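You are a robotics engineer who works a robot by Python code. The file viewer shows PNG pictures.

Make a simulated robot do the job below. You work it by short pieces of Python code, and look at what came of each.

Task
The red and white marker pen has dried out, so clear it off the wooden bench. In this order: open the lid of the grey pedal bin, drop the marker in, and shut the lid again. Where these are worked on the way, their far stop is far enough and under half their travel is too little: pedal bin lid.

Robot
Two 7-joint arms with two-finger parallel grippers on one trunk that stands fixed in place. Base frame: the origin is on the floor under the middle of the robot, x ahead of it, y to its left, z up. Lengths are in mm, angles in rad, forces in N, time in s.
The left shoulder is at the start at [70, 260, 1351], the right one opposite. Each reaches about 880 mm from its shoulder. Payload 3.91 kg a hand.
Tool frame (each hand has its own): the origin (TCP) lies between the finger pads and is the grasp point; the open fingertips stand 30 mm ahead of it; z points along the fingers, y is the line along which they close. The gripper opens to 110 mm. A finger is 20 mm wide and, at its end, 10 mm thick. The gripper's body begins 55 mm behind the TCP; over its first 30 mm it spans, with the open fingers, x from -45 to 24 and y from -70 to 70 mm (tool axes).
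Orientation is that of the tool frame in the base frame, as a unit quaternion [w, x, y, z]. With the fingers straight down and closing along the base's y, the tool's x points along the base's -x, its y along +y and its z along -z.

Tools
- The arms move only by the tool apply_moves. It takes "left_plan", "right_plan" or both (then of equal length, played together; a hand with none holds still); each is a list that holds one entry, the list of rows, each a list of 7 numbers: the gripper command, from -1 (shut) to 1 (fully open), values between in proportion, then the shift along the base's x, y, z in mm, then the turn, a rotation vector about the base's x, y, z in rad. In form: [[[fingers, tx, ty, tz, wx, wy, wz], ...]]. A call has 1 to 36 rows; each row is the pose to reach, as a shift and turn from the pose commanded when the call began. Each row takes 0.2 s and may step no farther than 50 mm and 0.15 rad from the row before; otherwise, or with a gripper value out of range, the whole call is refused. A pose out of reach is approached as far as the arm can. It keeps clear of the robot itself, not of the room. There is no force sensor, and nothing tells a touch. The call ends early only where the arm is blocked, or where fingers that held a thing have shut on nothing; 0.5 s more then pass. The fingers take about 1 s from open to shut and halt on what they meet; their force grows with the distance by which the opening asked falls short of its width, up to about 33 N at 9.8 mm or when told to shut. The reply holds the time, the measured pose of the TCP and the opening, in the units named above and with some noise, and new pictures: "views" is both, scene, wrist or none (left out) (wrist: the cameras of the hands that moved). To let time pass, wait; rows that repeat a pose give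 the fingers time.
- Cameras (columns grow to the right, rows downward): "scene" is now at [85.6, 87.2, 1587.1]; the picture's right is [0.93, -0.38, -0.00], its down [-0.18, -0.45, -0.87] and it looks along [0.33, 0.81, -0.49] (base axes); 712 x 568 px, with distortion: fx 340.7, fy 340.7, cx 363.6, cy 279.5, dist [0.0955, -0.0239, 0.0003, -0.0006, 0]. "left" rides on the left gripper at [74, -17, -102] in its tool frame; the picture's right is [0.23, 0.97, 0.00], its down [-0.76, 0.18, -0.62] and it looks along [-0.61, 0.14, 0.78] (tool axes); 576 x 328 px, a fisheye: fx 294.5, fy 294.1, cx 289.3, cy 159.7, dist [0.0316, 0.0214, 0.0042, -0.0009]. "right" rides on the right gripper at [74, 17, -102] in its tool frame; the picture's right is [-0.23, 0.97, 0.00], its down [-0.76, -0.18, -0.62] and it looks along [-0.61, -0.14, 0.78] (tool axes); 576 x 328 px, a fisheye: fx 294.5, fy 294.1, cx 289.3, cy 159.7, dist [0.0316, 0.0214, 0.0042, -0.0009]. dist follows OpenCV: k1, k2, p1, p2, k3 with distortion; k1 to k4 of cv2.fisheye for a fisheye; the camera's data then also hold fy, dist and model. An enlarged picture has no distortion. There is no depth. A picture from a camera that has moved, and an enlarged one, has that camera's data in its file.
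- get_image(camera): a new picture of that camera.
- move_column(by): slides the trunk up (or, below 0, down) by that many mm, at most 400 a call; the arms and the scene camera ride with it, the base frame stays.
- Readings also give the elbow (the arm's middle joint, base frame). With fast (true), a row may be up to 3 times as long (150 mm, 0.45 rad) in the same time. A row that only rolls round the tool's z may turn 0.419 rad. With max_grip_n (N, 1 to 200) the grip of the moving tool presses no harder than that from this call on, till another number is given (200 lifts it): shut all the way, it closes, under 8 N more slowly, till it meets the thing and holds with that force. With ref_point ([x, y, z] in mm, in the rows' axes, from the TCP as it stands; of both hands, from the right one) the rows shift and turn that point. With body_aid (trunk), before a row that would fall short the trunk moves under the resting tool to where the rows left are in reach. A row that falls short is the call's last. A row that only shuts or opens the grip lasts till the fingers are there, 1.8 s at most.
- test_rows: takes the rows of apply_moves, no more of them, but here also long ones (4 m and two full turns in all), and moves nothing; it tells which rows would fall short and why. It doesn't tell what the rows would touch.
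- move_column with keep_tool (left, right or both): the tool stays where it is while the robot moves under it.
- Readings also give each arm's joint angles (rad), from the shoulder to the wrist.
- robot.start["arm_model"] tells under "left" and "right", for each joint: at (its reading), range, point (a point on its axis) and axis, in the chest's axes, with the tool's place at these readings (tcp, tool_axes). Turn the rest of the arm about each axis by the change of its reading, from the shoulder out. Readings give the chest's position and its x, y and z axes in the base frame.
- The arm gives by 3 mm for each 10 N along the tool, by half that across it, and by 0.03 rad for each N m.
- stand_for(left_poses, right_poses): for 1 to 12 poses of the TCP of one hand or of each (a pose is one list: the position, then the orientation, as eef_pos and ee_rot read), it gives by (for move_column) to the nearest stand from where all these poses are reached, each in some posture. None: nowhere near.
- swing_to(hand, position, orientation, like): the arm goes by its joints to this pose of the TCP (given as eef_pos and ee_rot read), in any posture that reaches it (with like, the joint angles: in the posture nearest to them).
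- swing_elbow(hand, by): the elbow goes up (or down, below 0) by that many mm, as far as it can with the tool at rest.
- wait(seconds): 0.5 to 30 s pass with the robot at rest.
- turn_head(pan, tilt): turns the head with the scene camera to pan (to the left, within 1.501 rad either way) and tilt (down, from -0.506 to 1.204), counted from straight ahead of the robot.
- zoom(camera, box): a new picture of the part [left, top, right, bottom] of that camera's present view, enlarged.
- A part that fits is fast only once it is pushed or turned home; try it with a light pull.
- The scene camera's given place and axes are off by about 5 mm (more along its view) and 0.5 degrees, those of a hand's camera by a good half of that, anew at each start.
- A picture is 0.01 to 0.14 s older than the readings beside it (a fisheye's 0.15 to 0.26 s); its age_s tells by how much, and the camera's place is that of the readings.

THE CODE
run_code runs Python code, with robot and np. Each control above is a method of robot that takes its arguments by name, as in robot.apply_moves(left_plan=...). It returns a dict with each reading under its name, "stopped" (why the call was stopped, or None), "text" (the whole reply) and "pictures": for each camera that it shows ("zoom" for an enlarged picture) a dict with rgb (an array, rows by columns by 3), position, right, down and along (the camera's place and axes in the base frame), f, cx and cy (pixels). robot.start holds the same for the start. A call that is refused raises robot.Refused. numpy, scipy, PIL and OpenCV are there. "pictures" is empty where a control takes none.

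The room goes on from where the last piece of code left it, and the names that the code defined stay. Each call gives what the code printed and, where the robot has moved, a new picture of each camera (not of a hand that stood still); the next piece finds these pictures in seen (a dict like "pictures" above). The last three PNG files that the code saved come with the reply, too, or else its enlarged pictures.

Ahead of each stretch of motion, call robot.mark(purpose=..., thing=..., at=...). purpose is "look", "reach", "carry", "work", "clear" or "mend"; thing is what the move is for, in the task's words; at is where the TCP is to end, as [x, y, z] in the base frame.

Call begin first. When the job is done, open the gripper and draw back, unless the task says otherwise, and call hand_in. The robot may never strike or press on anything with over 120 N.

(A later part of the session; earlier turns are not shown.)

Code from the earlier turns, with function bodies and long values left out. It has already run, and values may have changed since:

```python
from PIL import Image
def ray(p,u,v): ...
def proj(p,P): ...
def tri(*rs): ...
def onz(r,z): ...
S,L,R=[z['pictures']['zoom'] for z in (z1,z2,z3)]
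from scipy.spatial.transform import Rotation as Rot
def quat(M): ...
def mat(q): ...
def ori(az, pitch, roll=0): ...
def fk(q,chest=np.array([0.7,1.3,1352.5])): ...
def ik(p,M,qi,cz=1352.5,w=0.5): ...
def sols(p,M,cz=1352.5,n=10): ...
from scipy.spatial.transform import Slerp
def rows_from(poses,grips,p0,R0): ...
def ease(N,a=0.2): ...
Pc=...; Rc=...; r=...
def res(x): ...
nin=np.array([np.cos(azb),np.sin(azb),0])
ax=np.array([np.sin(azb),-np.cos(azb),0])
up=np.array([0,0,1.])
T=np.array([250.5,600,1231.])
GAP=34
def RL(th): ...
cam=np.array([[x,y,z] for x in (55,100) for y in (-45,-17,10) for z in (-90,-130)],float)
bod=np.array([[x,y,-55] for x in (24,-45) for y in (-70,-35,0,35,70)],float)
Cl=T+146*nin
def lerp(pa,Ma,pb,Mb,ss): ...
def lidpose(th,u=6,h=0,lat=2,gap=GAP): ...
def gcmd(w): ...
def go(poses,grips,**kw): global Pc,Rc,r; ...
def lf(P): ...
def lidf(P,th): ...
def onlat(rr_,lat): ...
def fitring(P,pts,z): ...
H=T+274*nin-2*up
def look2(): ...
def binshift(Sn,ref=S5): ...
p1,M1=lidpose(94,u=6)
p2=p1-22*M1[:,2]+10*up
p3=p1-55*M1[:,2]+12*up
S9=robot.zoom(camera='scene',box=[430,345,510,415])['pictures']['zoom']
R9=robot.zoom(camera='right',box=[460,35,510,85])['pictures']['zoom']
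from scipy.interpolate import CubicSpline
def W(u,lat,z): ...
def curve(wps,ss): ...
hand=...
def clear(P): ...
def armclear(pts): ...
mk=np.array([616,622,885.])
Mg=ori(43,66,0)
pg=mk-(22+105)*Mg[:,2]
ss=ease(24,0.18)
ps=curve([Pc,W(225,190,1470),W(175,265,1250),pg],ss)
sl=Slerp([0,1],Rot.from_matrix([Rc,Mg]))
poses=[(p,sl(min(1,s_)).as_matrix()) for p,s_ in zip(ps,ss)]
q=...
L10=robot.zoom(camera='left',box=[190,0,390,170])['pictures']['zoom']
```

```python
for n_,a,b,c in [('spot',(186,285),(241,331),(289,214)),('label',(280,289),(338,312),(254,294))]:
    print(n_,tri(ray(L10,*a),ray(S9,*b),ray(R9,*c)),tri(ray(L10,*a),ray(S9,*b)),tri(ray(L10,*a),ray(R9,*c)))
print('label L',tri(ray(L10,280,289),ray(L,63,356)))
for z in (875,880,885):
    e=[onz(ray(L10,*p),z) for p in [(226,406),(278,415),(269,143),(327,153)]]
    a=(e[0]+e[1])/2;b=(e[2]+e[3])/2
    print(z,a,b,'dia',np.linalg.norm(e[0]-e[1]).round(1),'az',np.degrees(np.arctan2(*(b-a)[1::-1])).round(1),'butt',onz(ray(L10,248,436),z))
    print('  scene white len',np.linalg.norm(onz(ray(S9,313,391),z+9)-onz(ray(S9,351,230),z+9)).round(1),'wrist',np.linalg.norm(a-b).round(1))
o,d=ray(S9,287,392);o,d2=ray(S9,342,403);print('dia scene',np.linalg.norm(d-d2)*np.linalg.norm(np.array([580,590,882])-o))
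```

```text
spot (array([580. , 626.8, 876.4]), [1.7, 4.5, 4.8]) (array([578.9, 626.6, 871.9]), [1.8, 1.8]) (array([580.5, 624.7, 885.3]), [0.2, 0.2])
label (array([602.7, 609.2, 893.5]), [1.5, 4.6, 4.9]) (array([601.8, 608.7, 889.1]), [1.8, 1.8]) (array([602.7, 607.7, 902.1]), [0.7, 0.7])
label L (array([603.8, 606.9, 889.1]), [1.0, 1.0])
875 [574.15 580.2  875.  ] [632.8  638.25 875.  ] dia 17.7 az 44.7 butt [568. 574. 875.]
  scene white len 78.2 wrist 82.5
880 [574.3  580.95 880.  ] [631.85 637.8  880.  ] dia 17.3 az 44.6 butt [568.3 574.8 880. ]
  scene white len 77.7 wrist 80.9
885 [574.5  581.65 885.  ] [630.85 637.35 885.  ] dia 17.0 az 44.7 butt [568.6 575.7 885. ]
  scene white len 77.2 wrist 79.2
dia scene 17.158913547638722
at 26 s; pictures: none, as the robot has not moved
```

```python
Mg=ori(44.7,75,0)
tipg=np.array([612.6,618.8,878.5]);pgr=tipg-30*Mg[:,2]
poses=lerp(Pc,Rc,pgr,Mg,[0.12,0.36,0.62,0.83,0.95,1.0])
t=robot.test_rows(left_plan=[rows_from(poses,[0]*6,Pc,Rc)])['text'];print(t)
if 'every row' in t:
    robot.mark(purpose='reach',thing='marker pen',at=[float(v) for v in pgr])
    go(poses+[poses[-1]],[gcmd(50)]*3+[gcmd(44)]*3+[-1],max_grip_n=20)
    L11=robot.zoom(camera='left',box=[210,30,360,180])['pictures']['zoom']
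```

```text
every row is in reach
stopped stopped in row 7 (left hand): the arm was blocked; the commanded pose is now the measured one t 27.9 pos [605.2, 612.1, 911.1] err [-1.9 -1.2  3.6] rot err 0.006 w 43.8 q [1.41, 0.321, 2.243, 0.775, 0.761, 0.182, 1.049] elbow [413.4, 401.5, 1276.1] chest [-0.2, 0.4, 1352.0]
clock: 27.9
left_eef_pos: [605.2, 612.1, 911.1]
left_ee_rot: [-0.051, 0.917, 0.376, 0.123]
left_grip_width: 43.8
left_joint angles: [1.41, 0.321, 2.243, 0.775, 0.761, 0.182, 1.049]
left_elbow: [413.4, 401.5, 1276.1]
right_eef_pos: [311.5, 46.6, 1601.0]
right_ee_rot: [0.0, -0.001, 1.0, -0.001]
right_grip_width: 110.0
right_joint angles: [2.695, -0.08, -1.941, 1.115, 1.094, 2.009, -0.92]
right_elbow: [241.9, -201.2, 1684.2]
left joints allow a turn about the tool's z of: [6.283, -2.269]
trunk travel left (down, up): [-862.0, 78.0]
chest position: [-0.2, 0.4, 1352.0]
chest axes: [[1.0, 0.0, -0.0002], [0.0, 1.0, -0.0004], [0.0002, 0.0004, 1.0]]
head pan, tilt: [1.183, 0.508]
stopped in row 7 (left hand): the arm was blocked; the commanded pose is now the measured one
at 28 s; pictures: scene, left, 087_zoom.png
```

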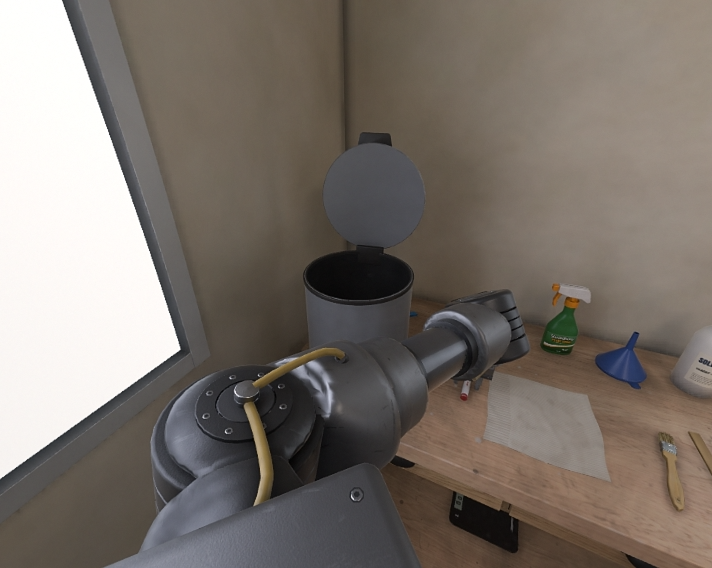

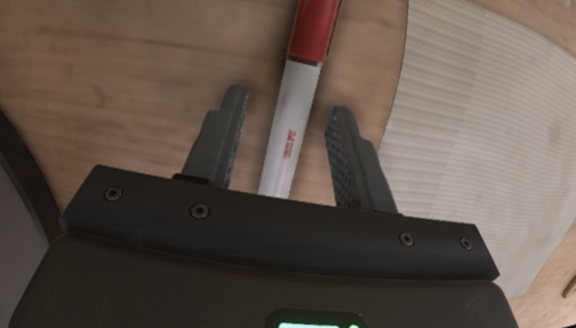

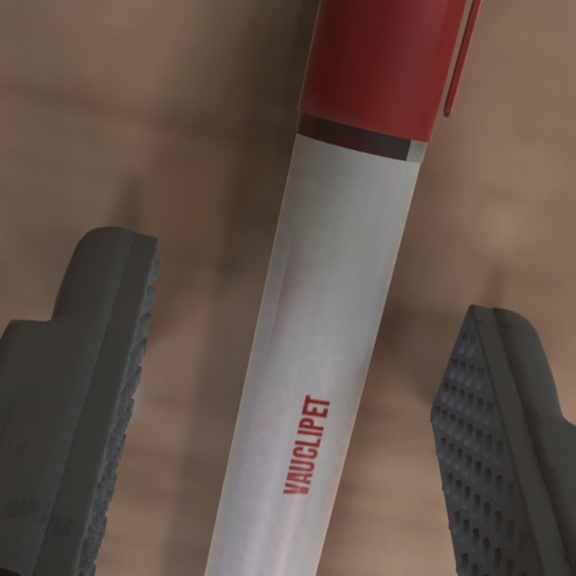

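```python
print('label',tri(ray(L10,280,289),ray(L11,307,445)))
print('edge',tri(ray(L10,269,143),ray(L11,296,134)),tri(ray(L10,327,153),ray(L11,420,163)))
Pm=np.array(r['left_eef_pos']);Rm=mat(r['left_ee_rot'])
print(np.array([[10,22,30],[-10,22,30],[10,-22,30],[-10,-22,30]],float)@Rm.T+Pm)
print('arm to bin',armclear(fk(np.array(r['left_joint angles']))[2]),clear(Pm+hand@Rm.T))
```

```text
label (array([603.2, 607.4, 897.9]), [0.9, 0.9])
edge (array([623.4, 641.4, 896.1]), [1.0, 1.0]) (array([634.6, 630.3, 898.9]), [0.4, 0.4])
[[633.13 608.79 884.78]
 [619.39 595.25 879.5 ]
 [602.24 640.12 884.83]
 [588.5  626.58 879.55]]
arm to bin 142 74
at 28 s; pictures: none, as the robot has not moved
```

```python
Pc,Rc=Pm.copy(),Rm.copy()
p=Pc+[0,0,2.0]
robot.mark(purpose='reach',thing='marker pen',at=[float(v) for v in p])
go([(p,Rc),(p,Rc)],[gcmd(36),-1],max_grip_n=20)
# plan the carry
Md=ori(52,82,0)
pd=W(140,-2,1190)-30*Md[:,2]
ss=ease(26,0.18)
wps=[Pc,W(205,275,1080),W(170,235,1270),W(150,130,1330),W(138,25,1305),pd]
ps=curve(wps,ss);sl=Slerp([0,1],Rot.from_matrix([Rc,Md]))
poses=[(p,sl(min(1,s_)).as_matrix()) for p,s_ in zip(ps,ss)]
mkp=(np.array([[568.5,575,880],[660,667,880]])-Pc)@Rc
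hand2=np.vstack([[[x,y,z] for x in (-10,10) for y in (-25,25) for z in (30,-10)],hand[8:],mkp])
q=np.array(r['left_joint angles'])
for p,M in poses:
    q,e,pts=ik(p,M,q);print(lf(p),q,round(e,1),pts[3].round(),clear(p+hand2@M.T),armclear(pts))
print(robot.test_rows(left_plan=[rows_from(poses,[-1]*26,Pc,Rc)])['text'])
```

```text
stopped None t 29.6 pos [605.4, 612.2, 913.8] err [0.2 0.1 0.7] rot err 0.0 w 15.8 q [1.414, 0.321, 2.241, 0.778, 0.764, 0.183, 1.049] elbow [413.0, 404.2, 1280.4] chest [-0.3, 0.1, 1352.0]
[ 216.2  281.2 -314.5] [1.42 0.32 2.24 0.79 0.76 0.18 1.05] 0.0 [ 416.  402. 1280.] 74 143
[ 215.8  280.8 -304.5] [1.43 0.3  2.19 0.82 0.8  0.16 1.06] 0.0 [ 419.  398. 1286.] 73 144
[ 215.1  280.  -287.7] [1.46 0.28 2.13 0.86 0.85 0.13 1.08] 0.0 [ 423.  391. 1296.] 73 145
[ 214.   279.  -264.1] [1.49 0.25 2.05 0.91 0.92 0.1  1.1 ] 0.0 [ 427.  383. 1310.] 72 145
[ 212.3  277.8 -233.5] [1.54 0.23 1.99 0.97 0.98 0.09 1.09] 0.0 [ 432.  375. 1329.] 71 145
[ 210.   276.6 -201.4] [1.58 0.21 1.89 1.01 1.08 0.07 1.11] 0.0 [ 435.  367. 1345.] 70 144
[ 207.   275.5 -168.9] [1.61 0.18 1.8  1.04 1.17 0.05 1.12] 0.0 [ 437.  361. 1359.] 70 145
[ 203.1  274.6 -135.7] [1.64 0.17 1.71 1.06 1.26 0.04 1.13] 0.0 [ 438.  355. 1374.] 69 153
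[ 198.2  273.4 -102.2] [1.68 0.16 1.63 1.08 1.34 0.04 1.14] 0.0 [ 438.  351. 1390.] 69 167
[192.7 271.  -69.1] [1.71 0.15 1.55 1.09 1.43 0.03 1.15] 0.0 [ 437.  348. 1404.] 68 173
[186.6 266.3 -36.9] [1.78 0.14 1.55 1.12 1.46 0.09 1.12] 0.0 [ 433.  345. 1429.] 65 173
[180.4 258.4  -6.5] [1.86 0.14 1.57 1.16 1.46 0.18 1.08] 0.0 [ 426.  344. 1457.] 72 174
[174.1 246.3  21.5] [1.93 0.14 1.58 1.2  1.46 0.25 1.04] 0.0 [ 417.  344. 1483.] 70 175
[168.1 228.9  46.5] [2.   0.14 1.59 1.24 1.46 0.32 0.99] 0.0 [ 408.  346. 1505.] 55 174
[162.5 206.   67.7] [2.06 0.16 1.59 1.28 1.45 0.38 0.93] 0.0 [ 396.  351. 1527.] 40 172
[157.3 178.4  84.3] [2.11 0.18 1.56 1.32 1.45 0.42 0.86] 0.0 [ 385.  359. 1542.] 29 168
[152.3 146.9  95.6] [2.15 0.21 1.53 1.37 1.46 0.45 0.79] 0.0 [ 374.  369. 1554.] 31 165
[147.7 112.6 100.8] [2.18 0.24 1.49 1.4  1.46 0.46 0.71] 0.0 [ 365.  382. 1560.] 36 162
[143.6  77.8  99.1] [2.2  0.29 1.45 1.44 1.46 0.47 0.63] 0.0 [ 356.  397. 1563.] 39 160
[140.2  46.5  89.6] [2.2  0.33 1.43 1.48 1.44 0.46 0.54] 0.0 [ 350.  413. 1560.] 42 160
[137.8  22.7  71.4] [2.18 0.37 1.42 1.52 1.42 0.43 0.47] 0.0 [ 348.  427. 1552.] 35 161
[136.5   9.   45.7] [2.14 0.4  1.45 1.56 1.39 0.39 0.42] 0.0 [ 351.  437. 1539.] 9 161
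[136.1   2.8  21.9] [2.1  0.42 1.47 1.58 1.37 0.35 0.39] 0.0 [ 356.  444. 1524.] 0 161
[135.9  -0.2   3.6] [2.06 0.43 1.49 1.59 1.36 0.31 0.37] 0.0 [ 360.  448. 1511.] 0 160
[135.8  -1.7  -7.6] [2.04 0.44 1.5  1.6  1.36 0.29 0.37] 0.0 [ 363.  451. 1503.] 0 160
[135.8  -2.2 -11.3] [2.03 0.44 1.51 1.6  1.36 0.28 0.37] 0.0 [ 364.  452. 1501.] 0 160
every row is in reach
at 30 s; pictures: scene, left
```

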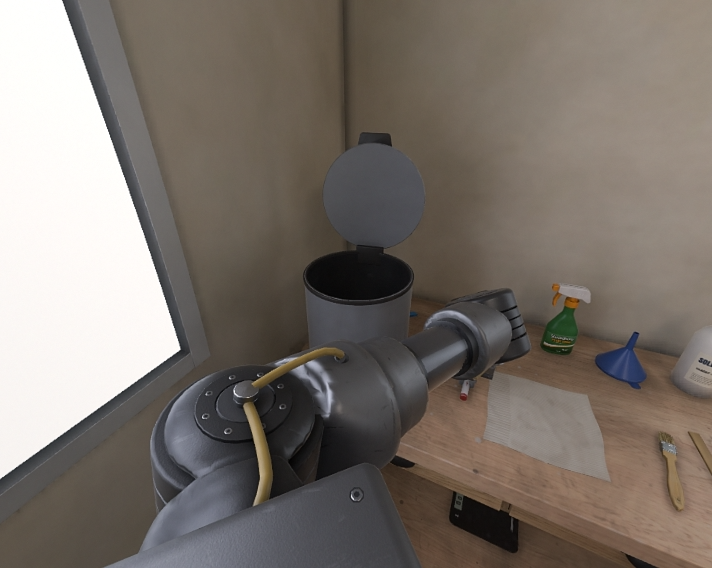

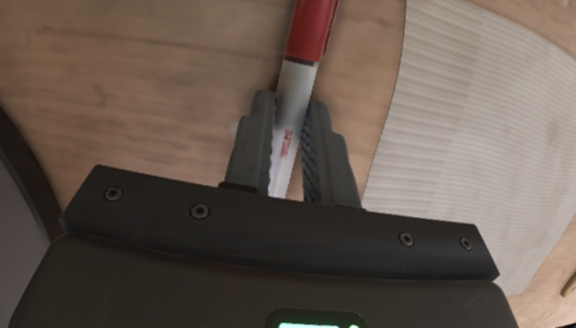

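```python
Md=ori(52,79,0)
pd=W(138,-2,1190)-30*Md[:,2]
ss=ease(24,0.18)
wps=[Pc,W(198,275,1080),W(153,235,1270),W(132,130,1325),W(128,25,1300),pd]
ps=curve(wps,ss);sl=Slerp([0,1],Rot.from_matrix([Rc,Md]))
poses=[(p,sl(min(1,s_)).as_matrix()) for p,s_ in zip(ps,ss)]
t=robot.test_rows(left_plan=[rows_from(poses,[-1]*24,Pc,Rc)])['text'];print(t)
if 'every row' in t:
    robot.mark(purpose='carry',thing='marker pen',at=[float(v) for v in pd])
    go(poses,-1)
```

```text
every row is in reach
stopped None t 34.7 pos [325.0, 710.2, 1219.6] err [-0.7  1.3  0.2] rot err 0.008 w 15.8 q [2.175, 0.415, 1.628, 1.709, 1.117, 0.305, 0.243] elbow [345.6, 440.6, 1539.2] chest [-0.2, 0.6, 1352.3]
at 35 s; pictures: scene, left
```

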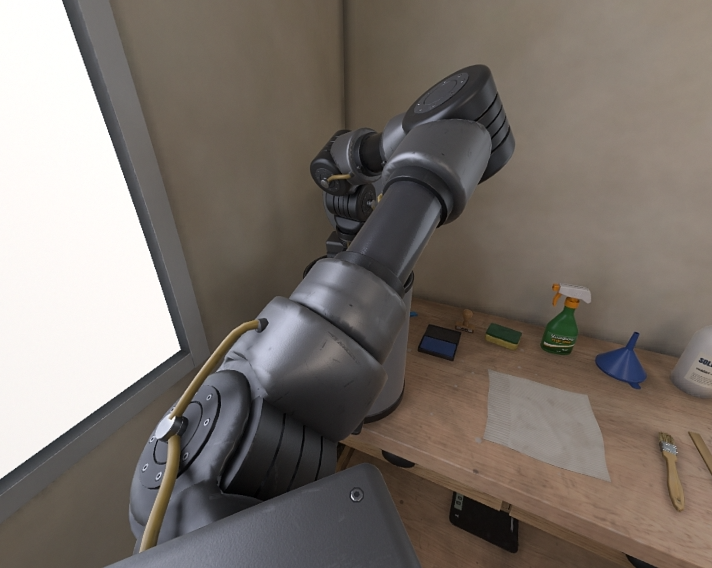

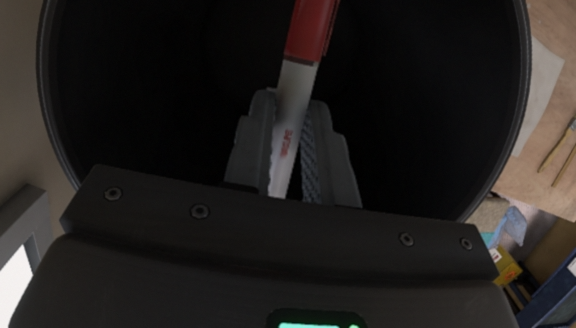

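```python
robot.mark(purpose='clear',thing='marker pen',at=[float(v) for v in pd])
go([(Pc,Rc)],gcmd(46))
L12=robot.zoom(camera='left',box=[190,0,390,170])['pictures']['zoom']
Image.fromarray((255*(L12['rgb']/255.)**0.5).astype(np.uint8)).save('inbin.png')
```

```text
stopped None t 35.5 pos [325.9, 708.1, 1220.4] err [ 0.2 -0.8  1. ] rot err 0.008 w 45.9 q [2.175, 0.414, 1.627, 1.71, 1.115, 0.305, 0.251] elbow [345.6, 440.6, 1539.2] chest [-0.4, 0.2, 1352.3]
at 36 s; pictures: scene, left, inbin.png
```

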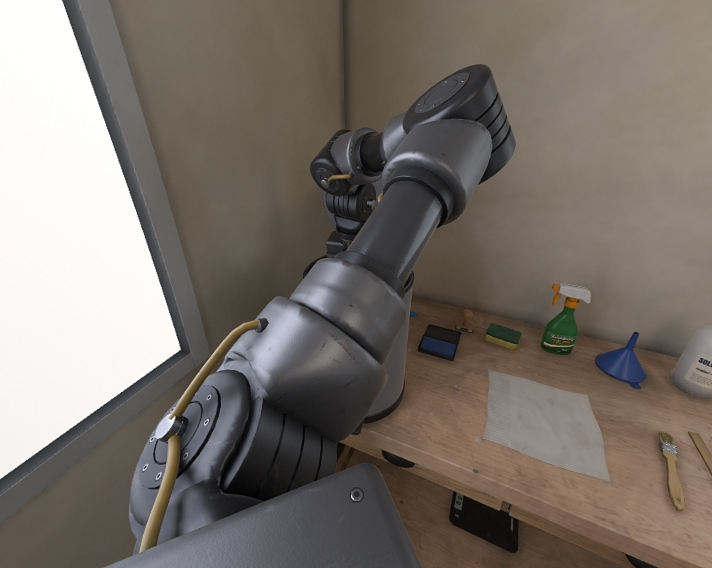

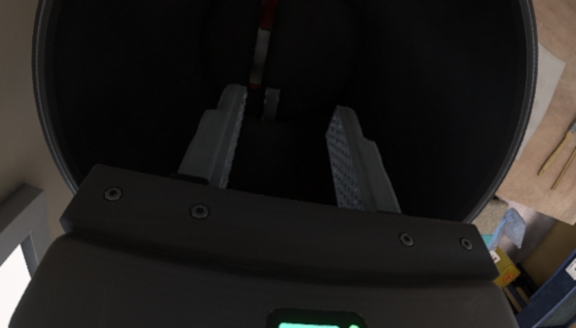

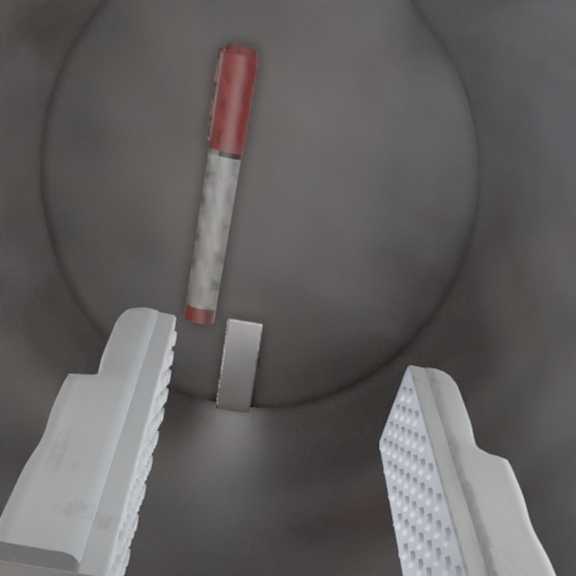

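```python
def lidpose2(th,u=9,h=0,lat=-6,gap=GAP):
    k=np.clip(th/94,0,1.15)
    a=0.38-0.18*k;b=-0.03+0.48*k**2.5
    z=a*nin+b*up-np.sqrt(1-a*a-b*b)*ax
    y=-up-(-up@z)*z;y/=np.linalg.norm(y)
    M=np.stack([np.cross(y,z),y,z],1)
    p=T+u*nin+h*up+lat*ax-M@np.array([0,gap/2,30])
    return H+RL(th)@(p-H),RL(th)@M
def lidclear(P,th):
    Q=(np.atleast_2d(P)-H)@RL(th)+H-T
    rr_=np.hypot(Q@nin-148,Q@ax);hh=Q[:,2]
    return round(float(np.hypot(np.maximum(rr_-126,0),np.maximum(np.abs(hh-12)-20,0)).min()),1)
q=np.array([2.1,0.36,1.09,0.46,1.22,0.9,-0.87])
for th in (94,90,80,70,50,30,10,0):
    p,M=lidpose2(th,h=-6 if th>90 else 0);q,e,pts=ik(p,M,q)
    print(th,q,round(e,1),'cam',lidclear(p+cam@M.T,th),'body',lidclear(p+bod@M.T,th),'lower',lidf(p+M@[10,17,30],th),'upper',lidf(p+M@[10,-17,30],th),lidf(p+M@[10,-17,5],th))
pc,Mc=lidpose2(94,h=-6)
ppre=pc-42*Mc[:,2]+14*up
ss=ease(20,0.18)
ps=curve([Pc,W(126,5,1310),W(160,55,1450),ppre],ss);sl=Slerp([0,1],Rot.from_matrix([Rc,Mc]))
print('turn',Rot.from_matrix(Mc@Rc.T).magnitude())
sr=np.r_[0,ease(19,0.15)]
poses=[(p,sl(min(1,s_)).as_matrix()) for p,s_ in zip(ps,sr)]
hand3=np.vstack([[[x,y,z] for x in (-10,10) for y in (-30,30) for z in (30,-10)],hand[8:]])
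q=np.array(r['left_joint angles'])
for p,M in poses:
    q,e,pts=ik(p,M,q);print(lf(p),q,round(e,1),pts[3].round(),lidclear(p+hand3@M.T,94),'lowest body',(p+hand[8:]@M.T)[:,2].min().round())
print(robot.test_rows(left_plan=[rows_from(poses+[(pc,Mc)]+[lidpose2(t) for t in range(90,-1,-10)],[0]*36,Pc,Rc)])['text'])
```

```text
94 [ 1.88  0.42  0.84  0.59  1.19  0.68 -0.9 ] 0.0 cam 34.0 body 37.3 lower [18.7 -3.8 -6. ] upper [15.3 11.2 24.4] [10.3 32.9 13.1]
90 [ 1.85  0.4   0.81  0.63  1.22  0.68 -0.83] 0.0 cam 29.1 body 33.4 lower [18.7 -3.7  0. ] upper [15.7  9.5 31.2] [10.5 31.8 21.1]
80 [ 1.7   0.35  0.63  0.88  1.34  0.54 -0.71] 0.0 cam 30.1 body 33.7 lower [18.7 -3.6  0. ] upper [16.4  6.  32.5] [10.7 29.2 25.3]
70 [ 1.57  0.31  0.54  1.14  1.4   0.48 -0.65] 0.0 cam 27.9 body 35.1 lower [18.7 -3.5  0. ] upper [17.   3.1 33.3] [10.8 26.8 28.3]
50 [ 1.34  0.23  0.45  1.61  1.46  0.41 -0.56] 0.0 cam 32.0 body 37.3 lower [18.6 -3.2  0. ] upper [17.9 -0.9 33.9] [10.8 23.  32.2]
30 [ 1.1   0.13  0.42  2.02  1.45  0.35 -0.39] 0.0 cam 36.6 body 39.5 lower [18.5 -2.8  0. ] upper [18.5 -2.9 34. ] [10.4 20.8 34.1]
10 [0.79 0.03 0.41 2.25 1.44 0.29 0.  ] 0.0 cam 41.0 body 42.2 lower [18.3 -2.4  0. ] upper [18.7 -3.3 34. ] [ 9.7 20.  34.7]
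0 [ 0.61 -0.01  0.41  2.26  1.44  0.27  0.33] 0.0 cam 43.4 body 43.6 lower [18.2 -2.2  0. ] upper [18.6 -3.1 34. ] [ 9.1 20.  34.7]
turn 2.305637709437982
[132.   -2.2  -8.4] [2.18 0.41 1.63 1.71 1.12 0.31 0.25] 0.0 [ 346.  441. 1542.] 60.1 lowest body 1268.0
[131.1  -2.    1.1] [2.18 0.4  1.61 1.7  1.13 0.34 0.24] 0.0 [ 347.  437. 1545.] 60.0 lowest body 1277.0
[129.6  -1.6  17. ] [2.17 0.38 1.57 1.67 1.16 0.4  0.23] 0.0 [ 351.  429. 1546.] 57.9 lowest body 1291.0
[127.8  -0.4  39.2] [2.15 0.34 1.5  1.62 1.22 0.48 0.21] 0.0 [ 360.  418. 1542.] 54.4 lowest body 1311.0
[126.5   2.1  62.2] [2.11 0.32 1.43 1.55 1.3  0.54 0.18] 0.0 [ 369.  409. 1535.] 51.3 lowest body 1331.0
[125.9   6.4  85.3] [2.08 0.29 1.37 1.48 1.35 0.62 0.15] 0.0 [ 375.  400. 1531.] 49.3 lowest body 1348.0
[126.4  12.7 108.4] [2.08 0.27 1.34 1.42 1.37 0.7  0.11] 0.0 [ 379.  390. 1532.] 48.3 lowest body 1363.0
[128.2  20.5 131.2] [2.08 0.24 1.32 1.35 1.39 0.78 0.06] 0.0 [ 382.  381. 1534.] 47.9 lowest body 1379.0
[131.8  29.1 153.4] [2.08 0.22 1.31 1.28 1.39 0.86 0.  ] 0.0 [ 384.  374. 1535.] 49.0 lowest body 1394.0
[137.3  37.8 174.7] [ 2.09  0.2   1.32  1.21  1.35  0.95 -0.08] 0.0 [ 384.  366. 1540.] 58.4 lowest body 1409.0
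[145.1  45.9 194.7] [ 2.09  0.19  1.33  1.14  1.33  1.02 -0.16] 0.0 [ 385.  361. 1541.] 71.7 lowest body 1423.0
[155.7  53.  213.1] [ 2.08  0.18  1.33  1.07  1.3   1.08 -0.26] 0.0 [ 386.  360. 1539.] 72.3 lowest body 1437.0
[169.2  58.2 229.5] [ 2.07  0.2   1.3   0.98  1.29  1.1  -0.35] 0.0 [ 388.  364. 1534.] 73.8 lowest body 1442.0
[185.4  61.6 244.2] [ 2.05  0.21  1.27  0.9   1.26  1.11 -0.46] 0.0 [ 389.  370. 1528.] 62.8 lowest body 1443.0
[203.9  63.6 257.4] [ 2.03  0.23  1.23  0.82  1.23  1.1  -0.58] 0.0 [ 390.  378. 1521.] 44.1 lowest body 1444.0
[224.1  64.5 269.4] [ 2.01  0.26  1.18  0.74  1.2   1.07 -0.7 ] 0.0 [ 390.  388. 1515.] 27.2 lowest body 1445.0
[244.9  64.6 280.4] [ 1.99  0.29  1.12  0.68  1.16  1.01 -0.82] 0.0 [ 389.  397. 1508.] 25.2 lowest body 1446.0
[260.1  64.4 287.9] [ 1.95  0.31  1.03  0.65  1.15  0.91 -0.92] 0.0 [ 392.  402. 1498.] 33.0 lowest body 1447.0
[269.4  64.2 292.4] [ 1.93  0.32  0.97  0.64  1.14  0.84 -0.97] 0.0 [ 393.  405. 1492.] 37.7 lowest body 1448.0
[272.4  64.1 293.9] [ 1.92  0.32  0.95  0.64  1.14  0.82 -0.99] 0.0 [ 393.  406. 1491.] 39.2 lowest body 1448.0
every row is in reach
at 36 s; pictures: scene
```

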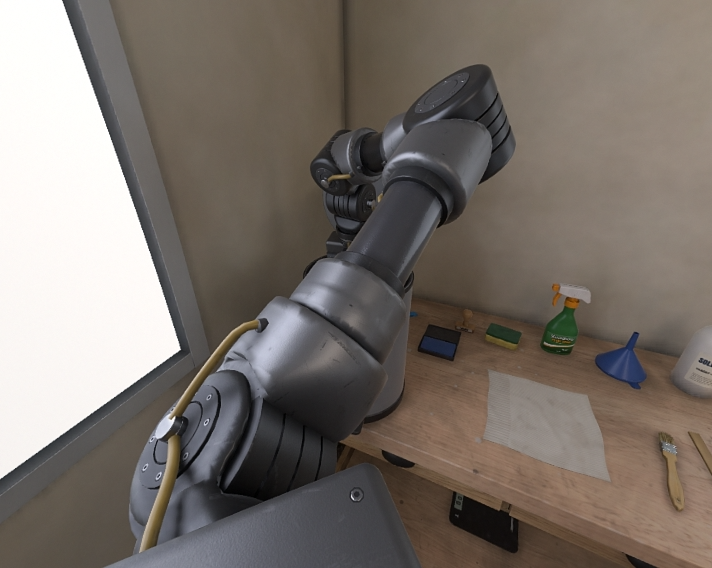

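```python
ppre=pc-45*Mc[:,2]+18*up
ss=ease(21,0.18)
ps=curve([Pc,W(126,5,1310),W(155,62,1455),W(235,85,1528),ppre],ss)
sr=np.r_[0,ease(19,0.15),1]
poses=[(p,sl(min(1,s_)).as_matrix()) for p,s_ in zip(ps,sr)]
tabp=np.array([H+RL(94)@(T+u*nin+l*ax+2*up-H) for u in (0,10,20) for l in np.linspace(-36,36,13)])
fing=np.array([[x,y,z] for x in (-10,10) for y in (-27,-17,17,27) for z in (30,15,0,-20)],float)
print('lid',min(lidclear(p+hand3@M.T,94) for p,M in poses),'tab',min(np.linalg.norm((p+fing@M.T)[:,None]-tabp,axis=2).min() for p,M in poses))
t=robot.test_rows(left_plan=[rows_from(poses,[0]*36,Pc,Rc)])['text'];print(t)
if 'every row' in t:
    robot.mark(purpose='reach',thing='pedal bin lid',at=[float(v) for v in ppre])
    go(poses,[gcmd(max(GAP,46-4*max(0,i-4))) for i in range(len(poses))])
    L13=robot.zoom(camera='left',box=[210,0,380,160])['pictures']['zoom']
```

```text
lid 44.4 tab 18.469127646574083
every row is in reach
stopped None t 40.7 pos [461.9, 780.8, 1531.6] err [-0.7 -0.8  2. ] rot err 0.008 w 33.7 q [1.97, 0.342, 0.981, 0.562, 1.157, 0.883, -0.962] elbow [379.7, 411.7, 1501.7] chest [-0.3, 0.2, 1352.1]
at 41 s; pictures: scene, left, 102_zoom.png
```

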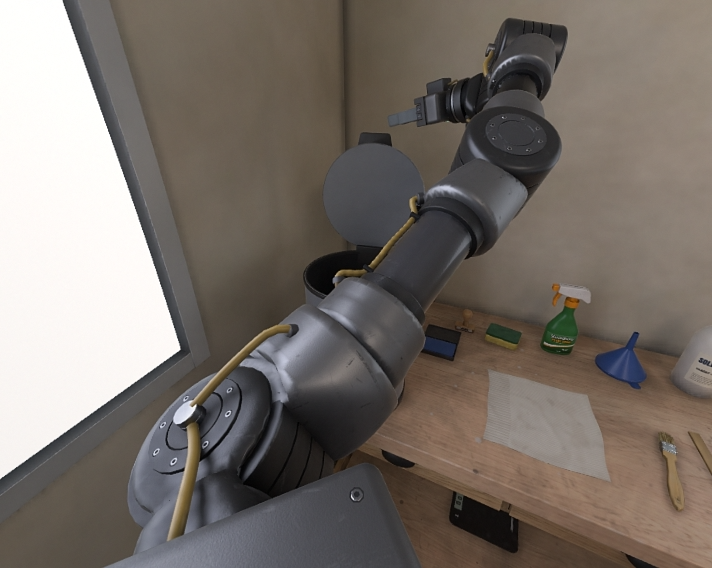

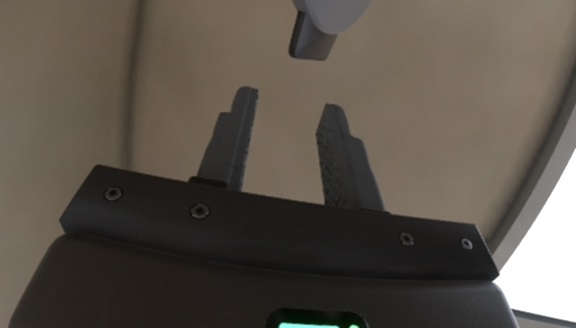

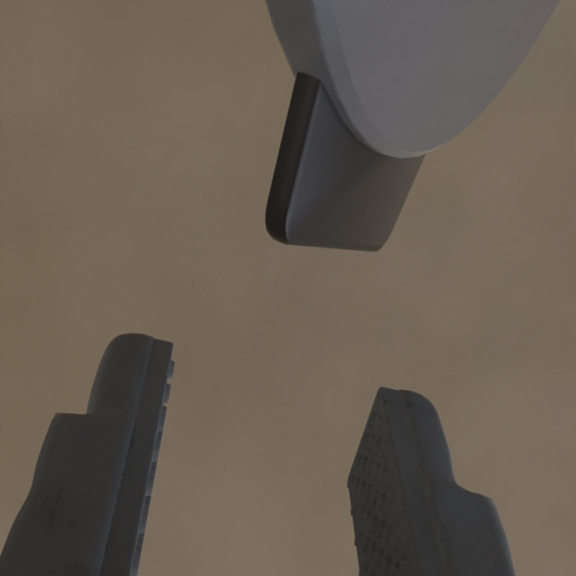

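```python
a=lidf(onlat(ray(L13,298,72),38),94);b=lidf(onlat(ray(L13,268,234),32),94);print(a,b)
if abs(b[2]-3)<4.5 and abs(b[0]-5)<4:
    robot.mark(purpose='reach',thing='pedal bin lid',at=[float(v) for v in pc])
    go(lerp(Pc,Rc,pc,Mc,[0.25,0.65,0.92,1]),gcmd(GAP))
    if not r['stopped']:
        poses=[lidpose2(t,u=8.5,h=-6) for t in (92,88,83,77,71,65.5,62,60)]
        robot.mark(purpose='work',thing='pedal bin lid',at=[float(v) for v in poses[-1][0]])
        go(poses,gcmd(GAP))
    S14,L14=look2()
```

```text
[30.7 38.   0.8] [ 6.6 32.  -0.2]
stopped None t 42.0 pos [441.4, 819.7, 1503.3] err [-0.7 -0.6  2.1] rot err 0.008 w 33.7 q [1.887, 0.405, 0.897, 0.621, 1.14, 0.719, -0.956] elbow [383.5, 432.0, 1475.2] chest [-0.3, -0.1, 1352.1]
stopped None t 44.1 pos [354.1, 701.1, 1472.2] err [-0.8 -2.3  1.3] rot err 0.007 w 33.8 q [1.503, 0.15, 0.67, 1.482, 1.196, 0.557, -0.733] elbow [439.7, 336.9, 1351.4] chest [-0.3, -0.0, 1352.1]
at 44 s; pictures: scene, left, 106_zoom.png, 107_zoom.png
```

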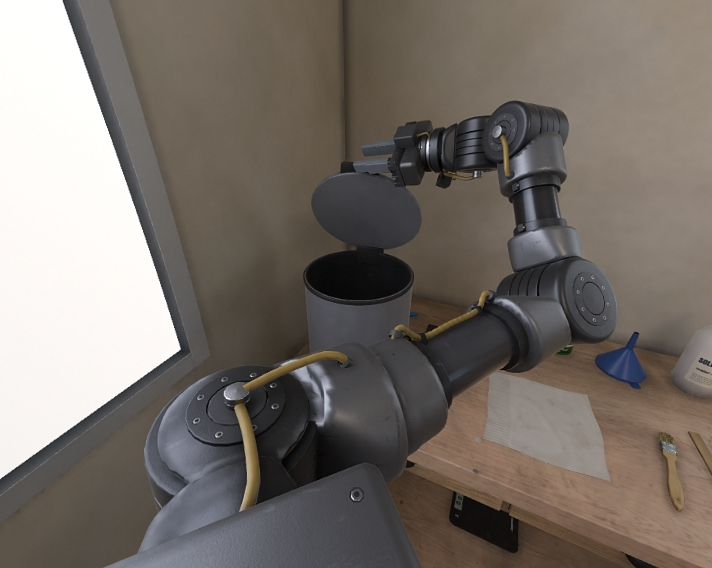

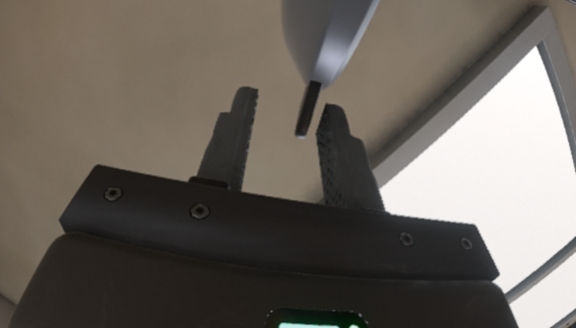

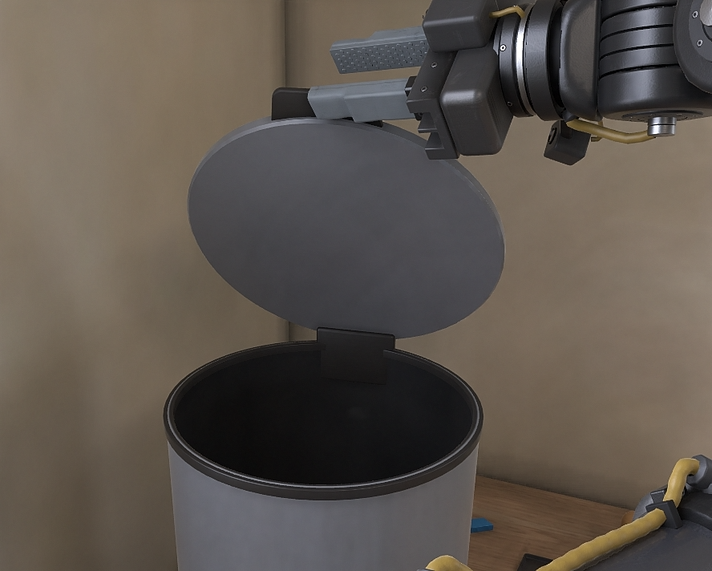

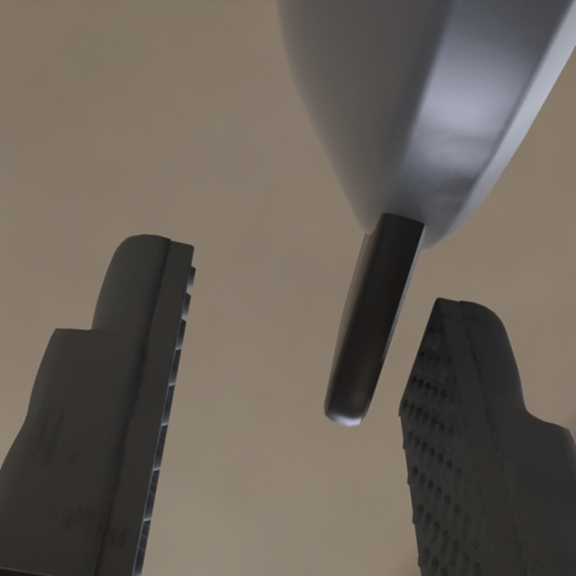

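```python
plan=[(58,-6),(53,-7),(47,-8),(41,-9),(35,-10),(29,-11),(23,-12),(17,-13),(11.5,-15),(7,-17),(3.5,-20),(1.2,-23),(0.2,-26),(0,-28.5)]
poses=[lidpose2(t,u=6+2.5*t/60,h=h,lat=-2-4*t/60) for t,h in plan]
robot.mark(purpose='work',thing='pedal bin lid',at=[float(v) for v in poses[-1][0]])
go(poses,gcmd(GAP))
S15=robot.zoom(camera='scene',box=[295,230,425,345])['pictures']['zoom']
L15=robot.zoom(camera='left',box=[210,30,360,180])['pictures']['zoom']
```

```text
stopped None t 47.3 pos [267.4, 581.2, 1221.2] err [-0.6  0.1  0.8] rot err 0.007 w 33.7 q [0.686, -0.244, 0.719, 2.238, 1.086, 0.297, 0.408] elbow [324.4, 191.8, 1078.3] chest [-1.0, 0.3, 1352.4]
at 47 s; pictures: scene, left, 110_zoom.png, 111_zoom.png
```

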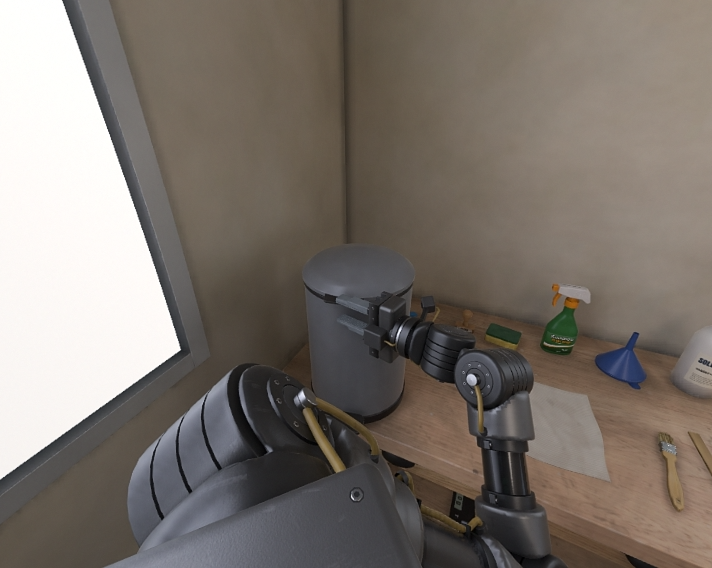

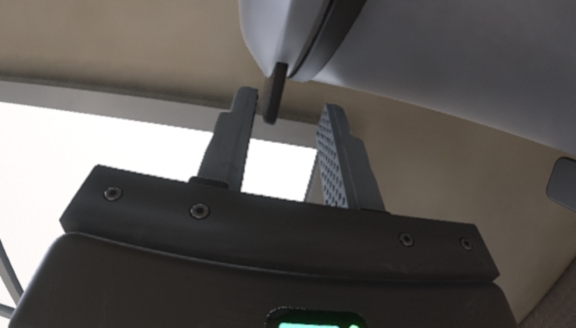

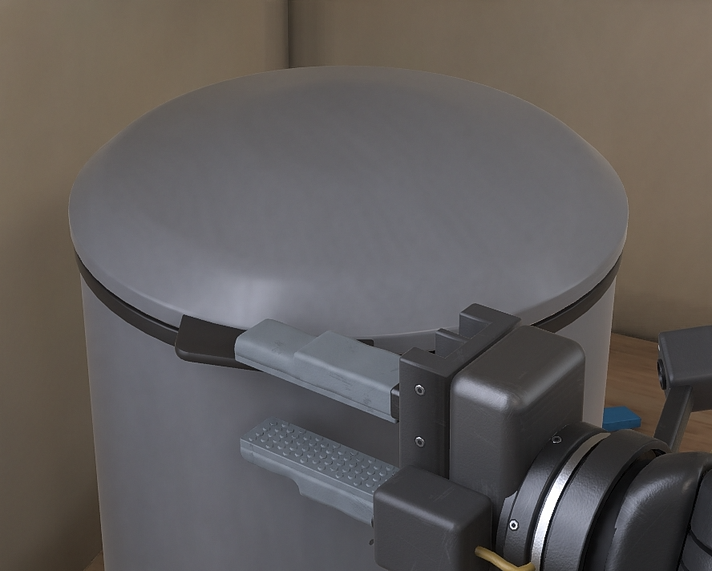

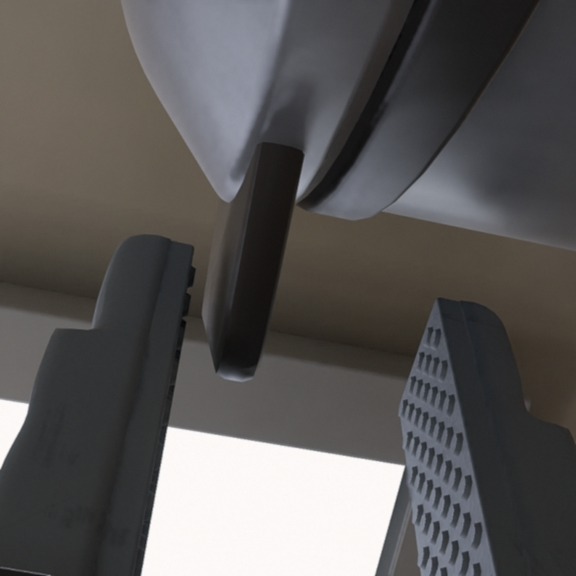

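```python
Me=ori(128,4,90)
pe=Pc-135*Rc[:,2]+20*up
poses=lerp(Pc,Rc,pe,Me,ease(7,0.3))
gr=[gcmd(w) for w in (42,55,70,85,100,110,110)]
t=robot.test_rows(left_plan=[rows_from(poses,gr,Pc,Rc)])['text'];print(t)
if 'every row' in t:
    robot.mark(purpose='clear',thing='pedal bin lid',at=[float(v) for v in pe])
    go(poses,gr)
    S16=robot.zoom(camera='scene',box=[295,230,425,345])['pictures']['zoom']
    R16=robot.zoom(camera='right',box=[420,0,576,120])['pictures']['zoom']
```

```text
left hand would fall short: row 6, 7 (row 6: the arm would meet the robot's body; short by 19.0 mm and 0.017 rad; the last pose is in reach with the trunk moved by -50.0 mm; with body_aid the robot looks for a place from which the rows are in reach)
at 47 s; pictures: scene
```

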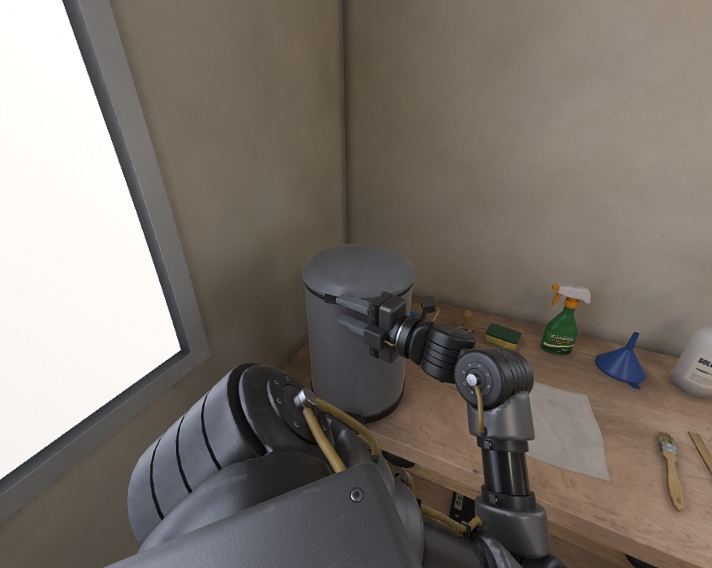

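```python
Me=ori(124,4,90)
ss=ease(8,0.3)
pe=Pc-140*Rc[:,2]+np.array([35,10,75.])
ps=curve([Pc,Pc-60*Rc[:,2]+18*up,pe],ss);sl=Slerp([0,1],Rot.from_matrix([Rc,Me]))
poses=[(p,sl(min(1,s_)).as_matrix()) for p,s_ in zip(ps,ss)]
ws=(42,55,70,85,100,110,110,110);gr=[gcmd(w) for w in ws]
for (p,M),w in zip(poses,ws): print(lf(p+M@[10,17,30]),np.linalg.norm((p+M@[10,17,30]-Cl)[:2]).round())
t=robot.test_rows(left_plan=[rows_from(poses,gr,Pc,Rc)])['text'];print(t)
if 'every row' in t:
    robot.mark(purpose='clear',thing='pedal bin lid',at=[float(v) for v in pe])
    go(poses,gr)
    S16=robot.zoom(camera='scene',box=[295,230,425,345])['pictures']['zoom']
    R16=robot.zoom(camera='scene',box=[320,230,560,470])['pictures']['zoom']
```

```text
[ 12.5   7.5 -26.7] 134.0
[  4.4  24.7 -21.3] 144.0
[ -6.4  52.  -11.4] 161.0
[-12.3  79.    1.5] 177.0
[-13.9 105.6  17.1] 192.0
[-12.6 132.   34.4] 206.0
[-11.1 148.4  45.7] 216.0
[-10.5 153.9  49.5] 219.0
every row is in reach
stopped None t 49.4 pos [377.6, 471.5, 1300.1] err [ 0.3 -1.   0.5] rot err 0.004 w 110.1 q [0.906, -0.332, 0.351, 1.972, 1.419, 0.705, 0.431] elbow [369.9, 145.6, 1152.7] chest [0.4, -0.0, 1350.8]
at 49 s; pictures: scene, left, 117_zoom.png, 118_zoom.png
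```

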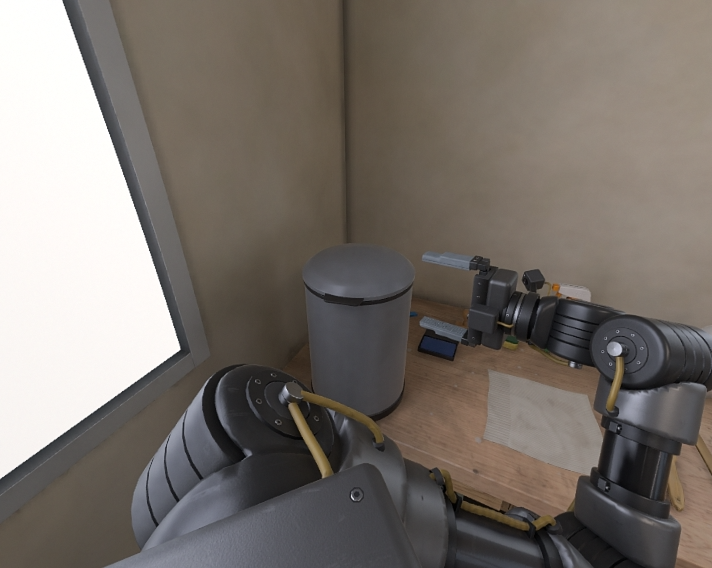

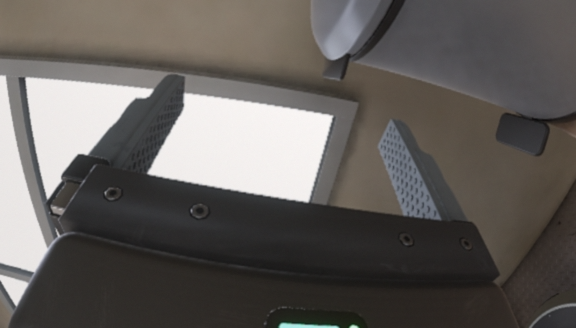

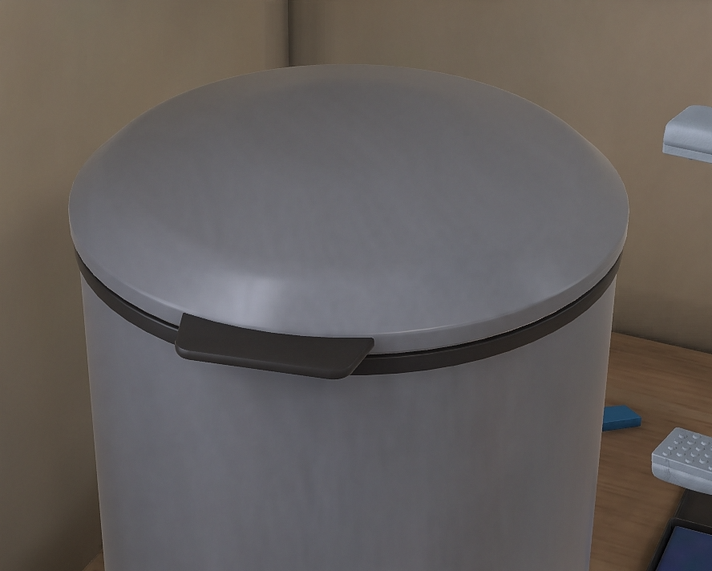

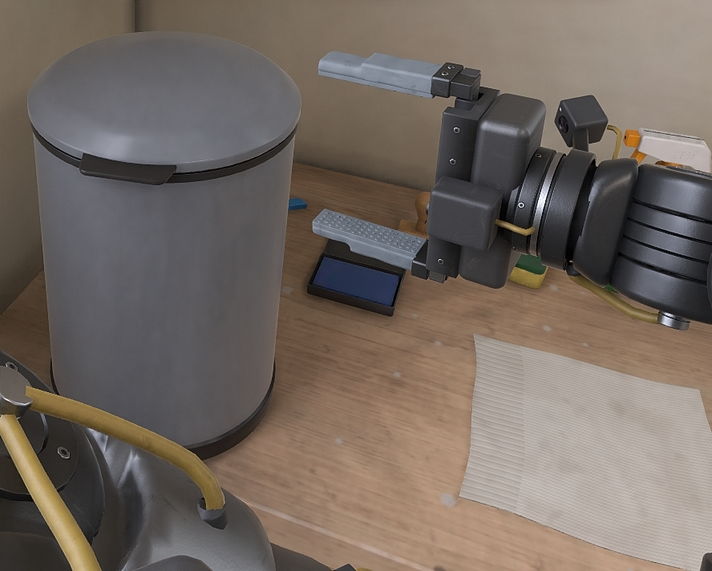

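Request:
hand_in()

```text
Handed in.
```

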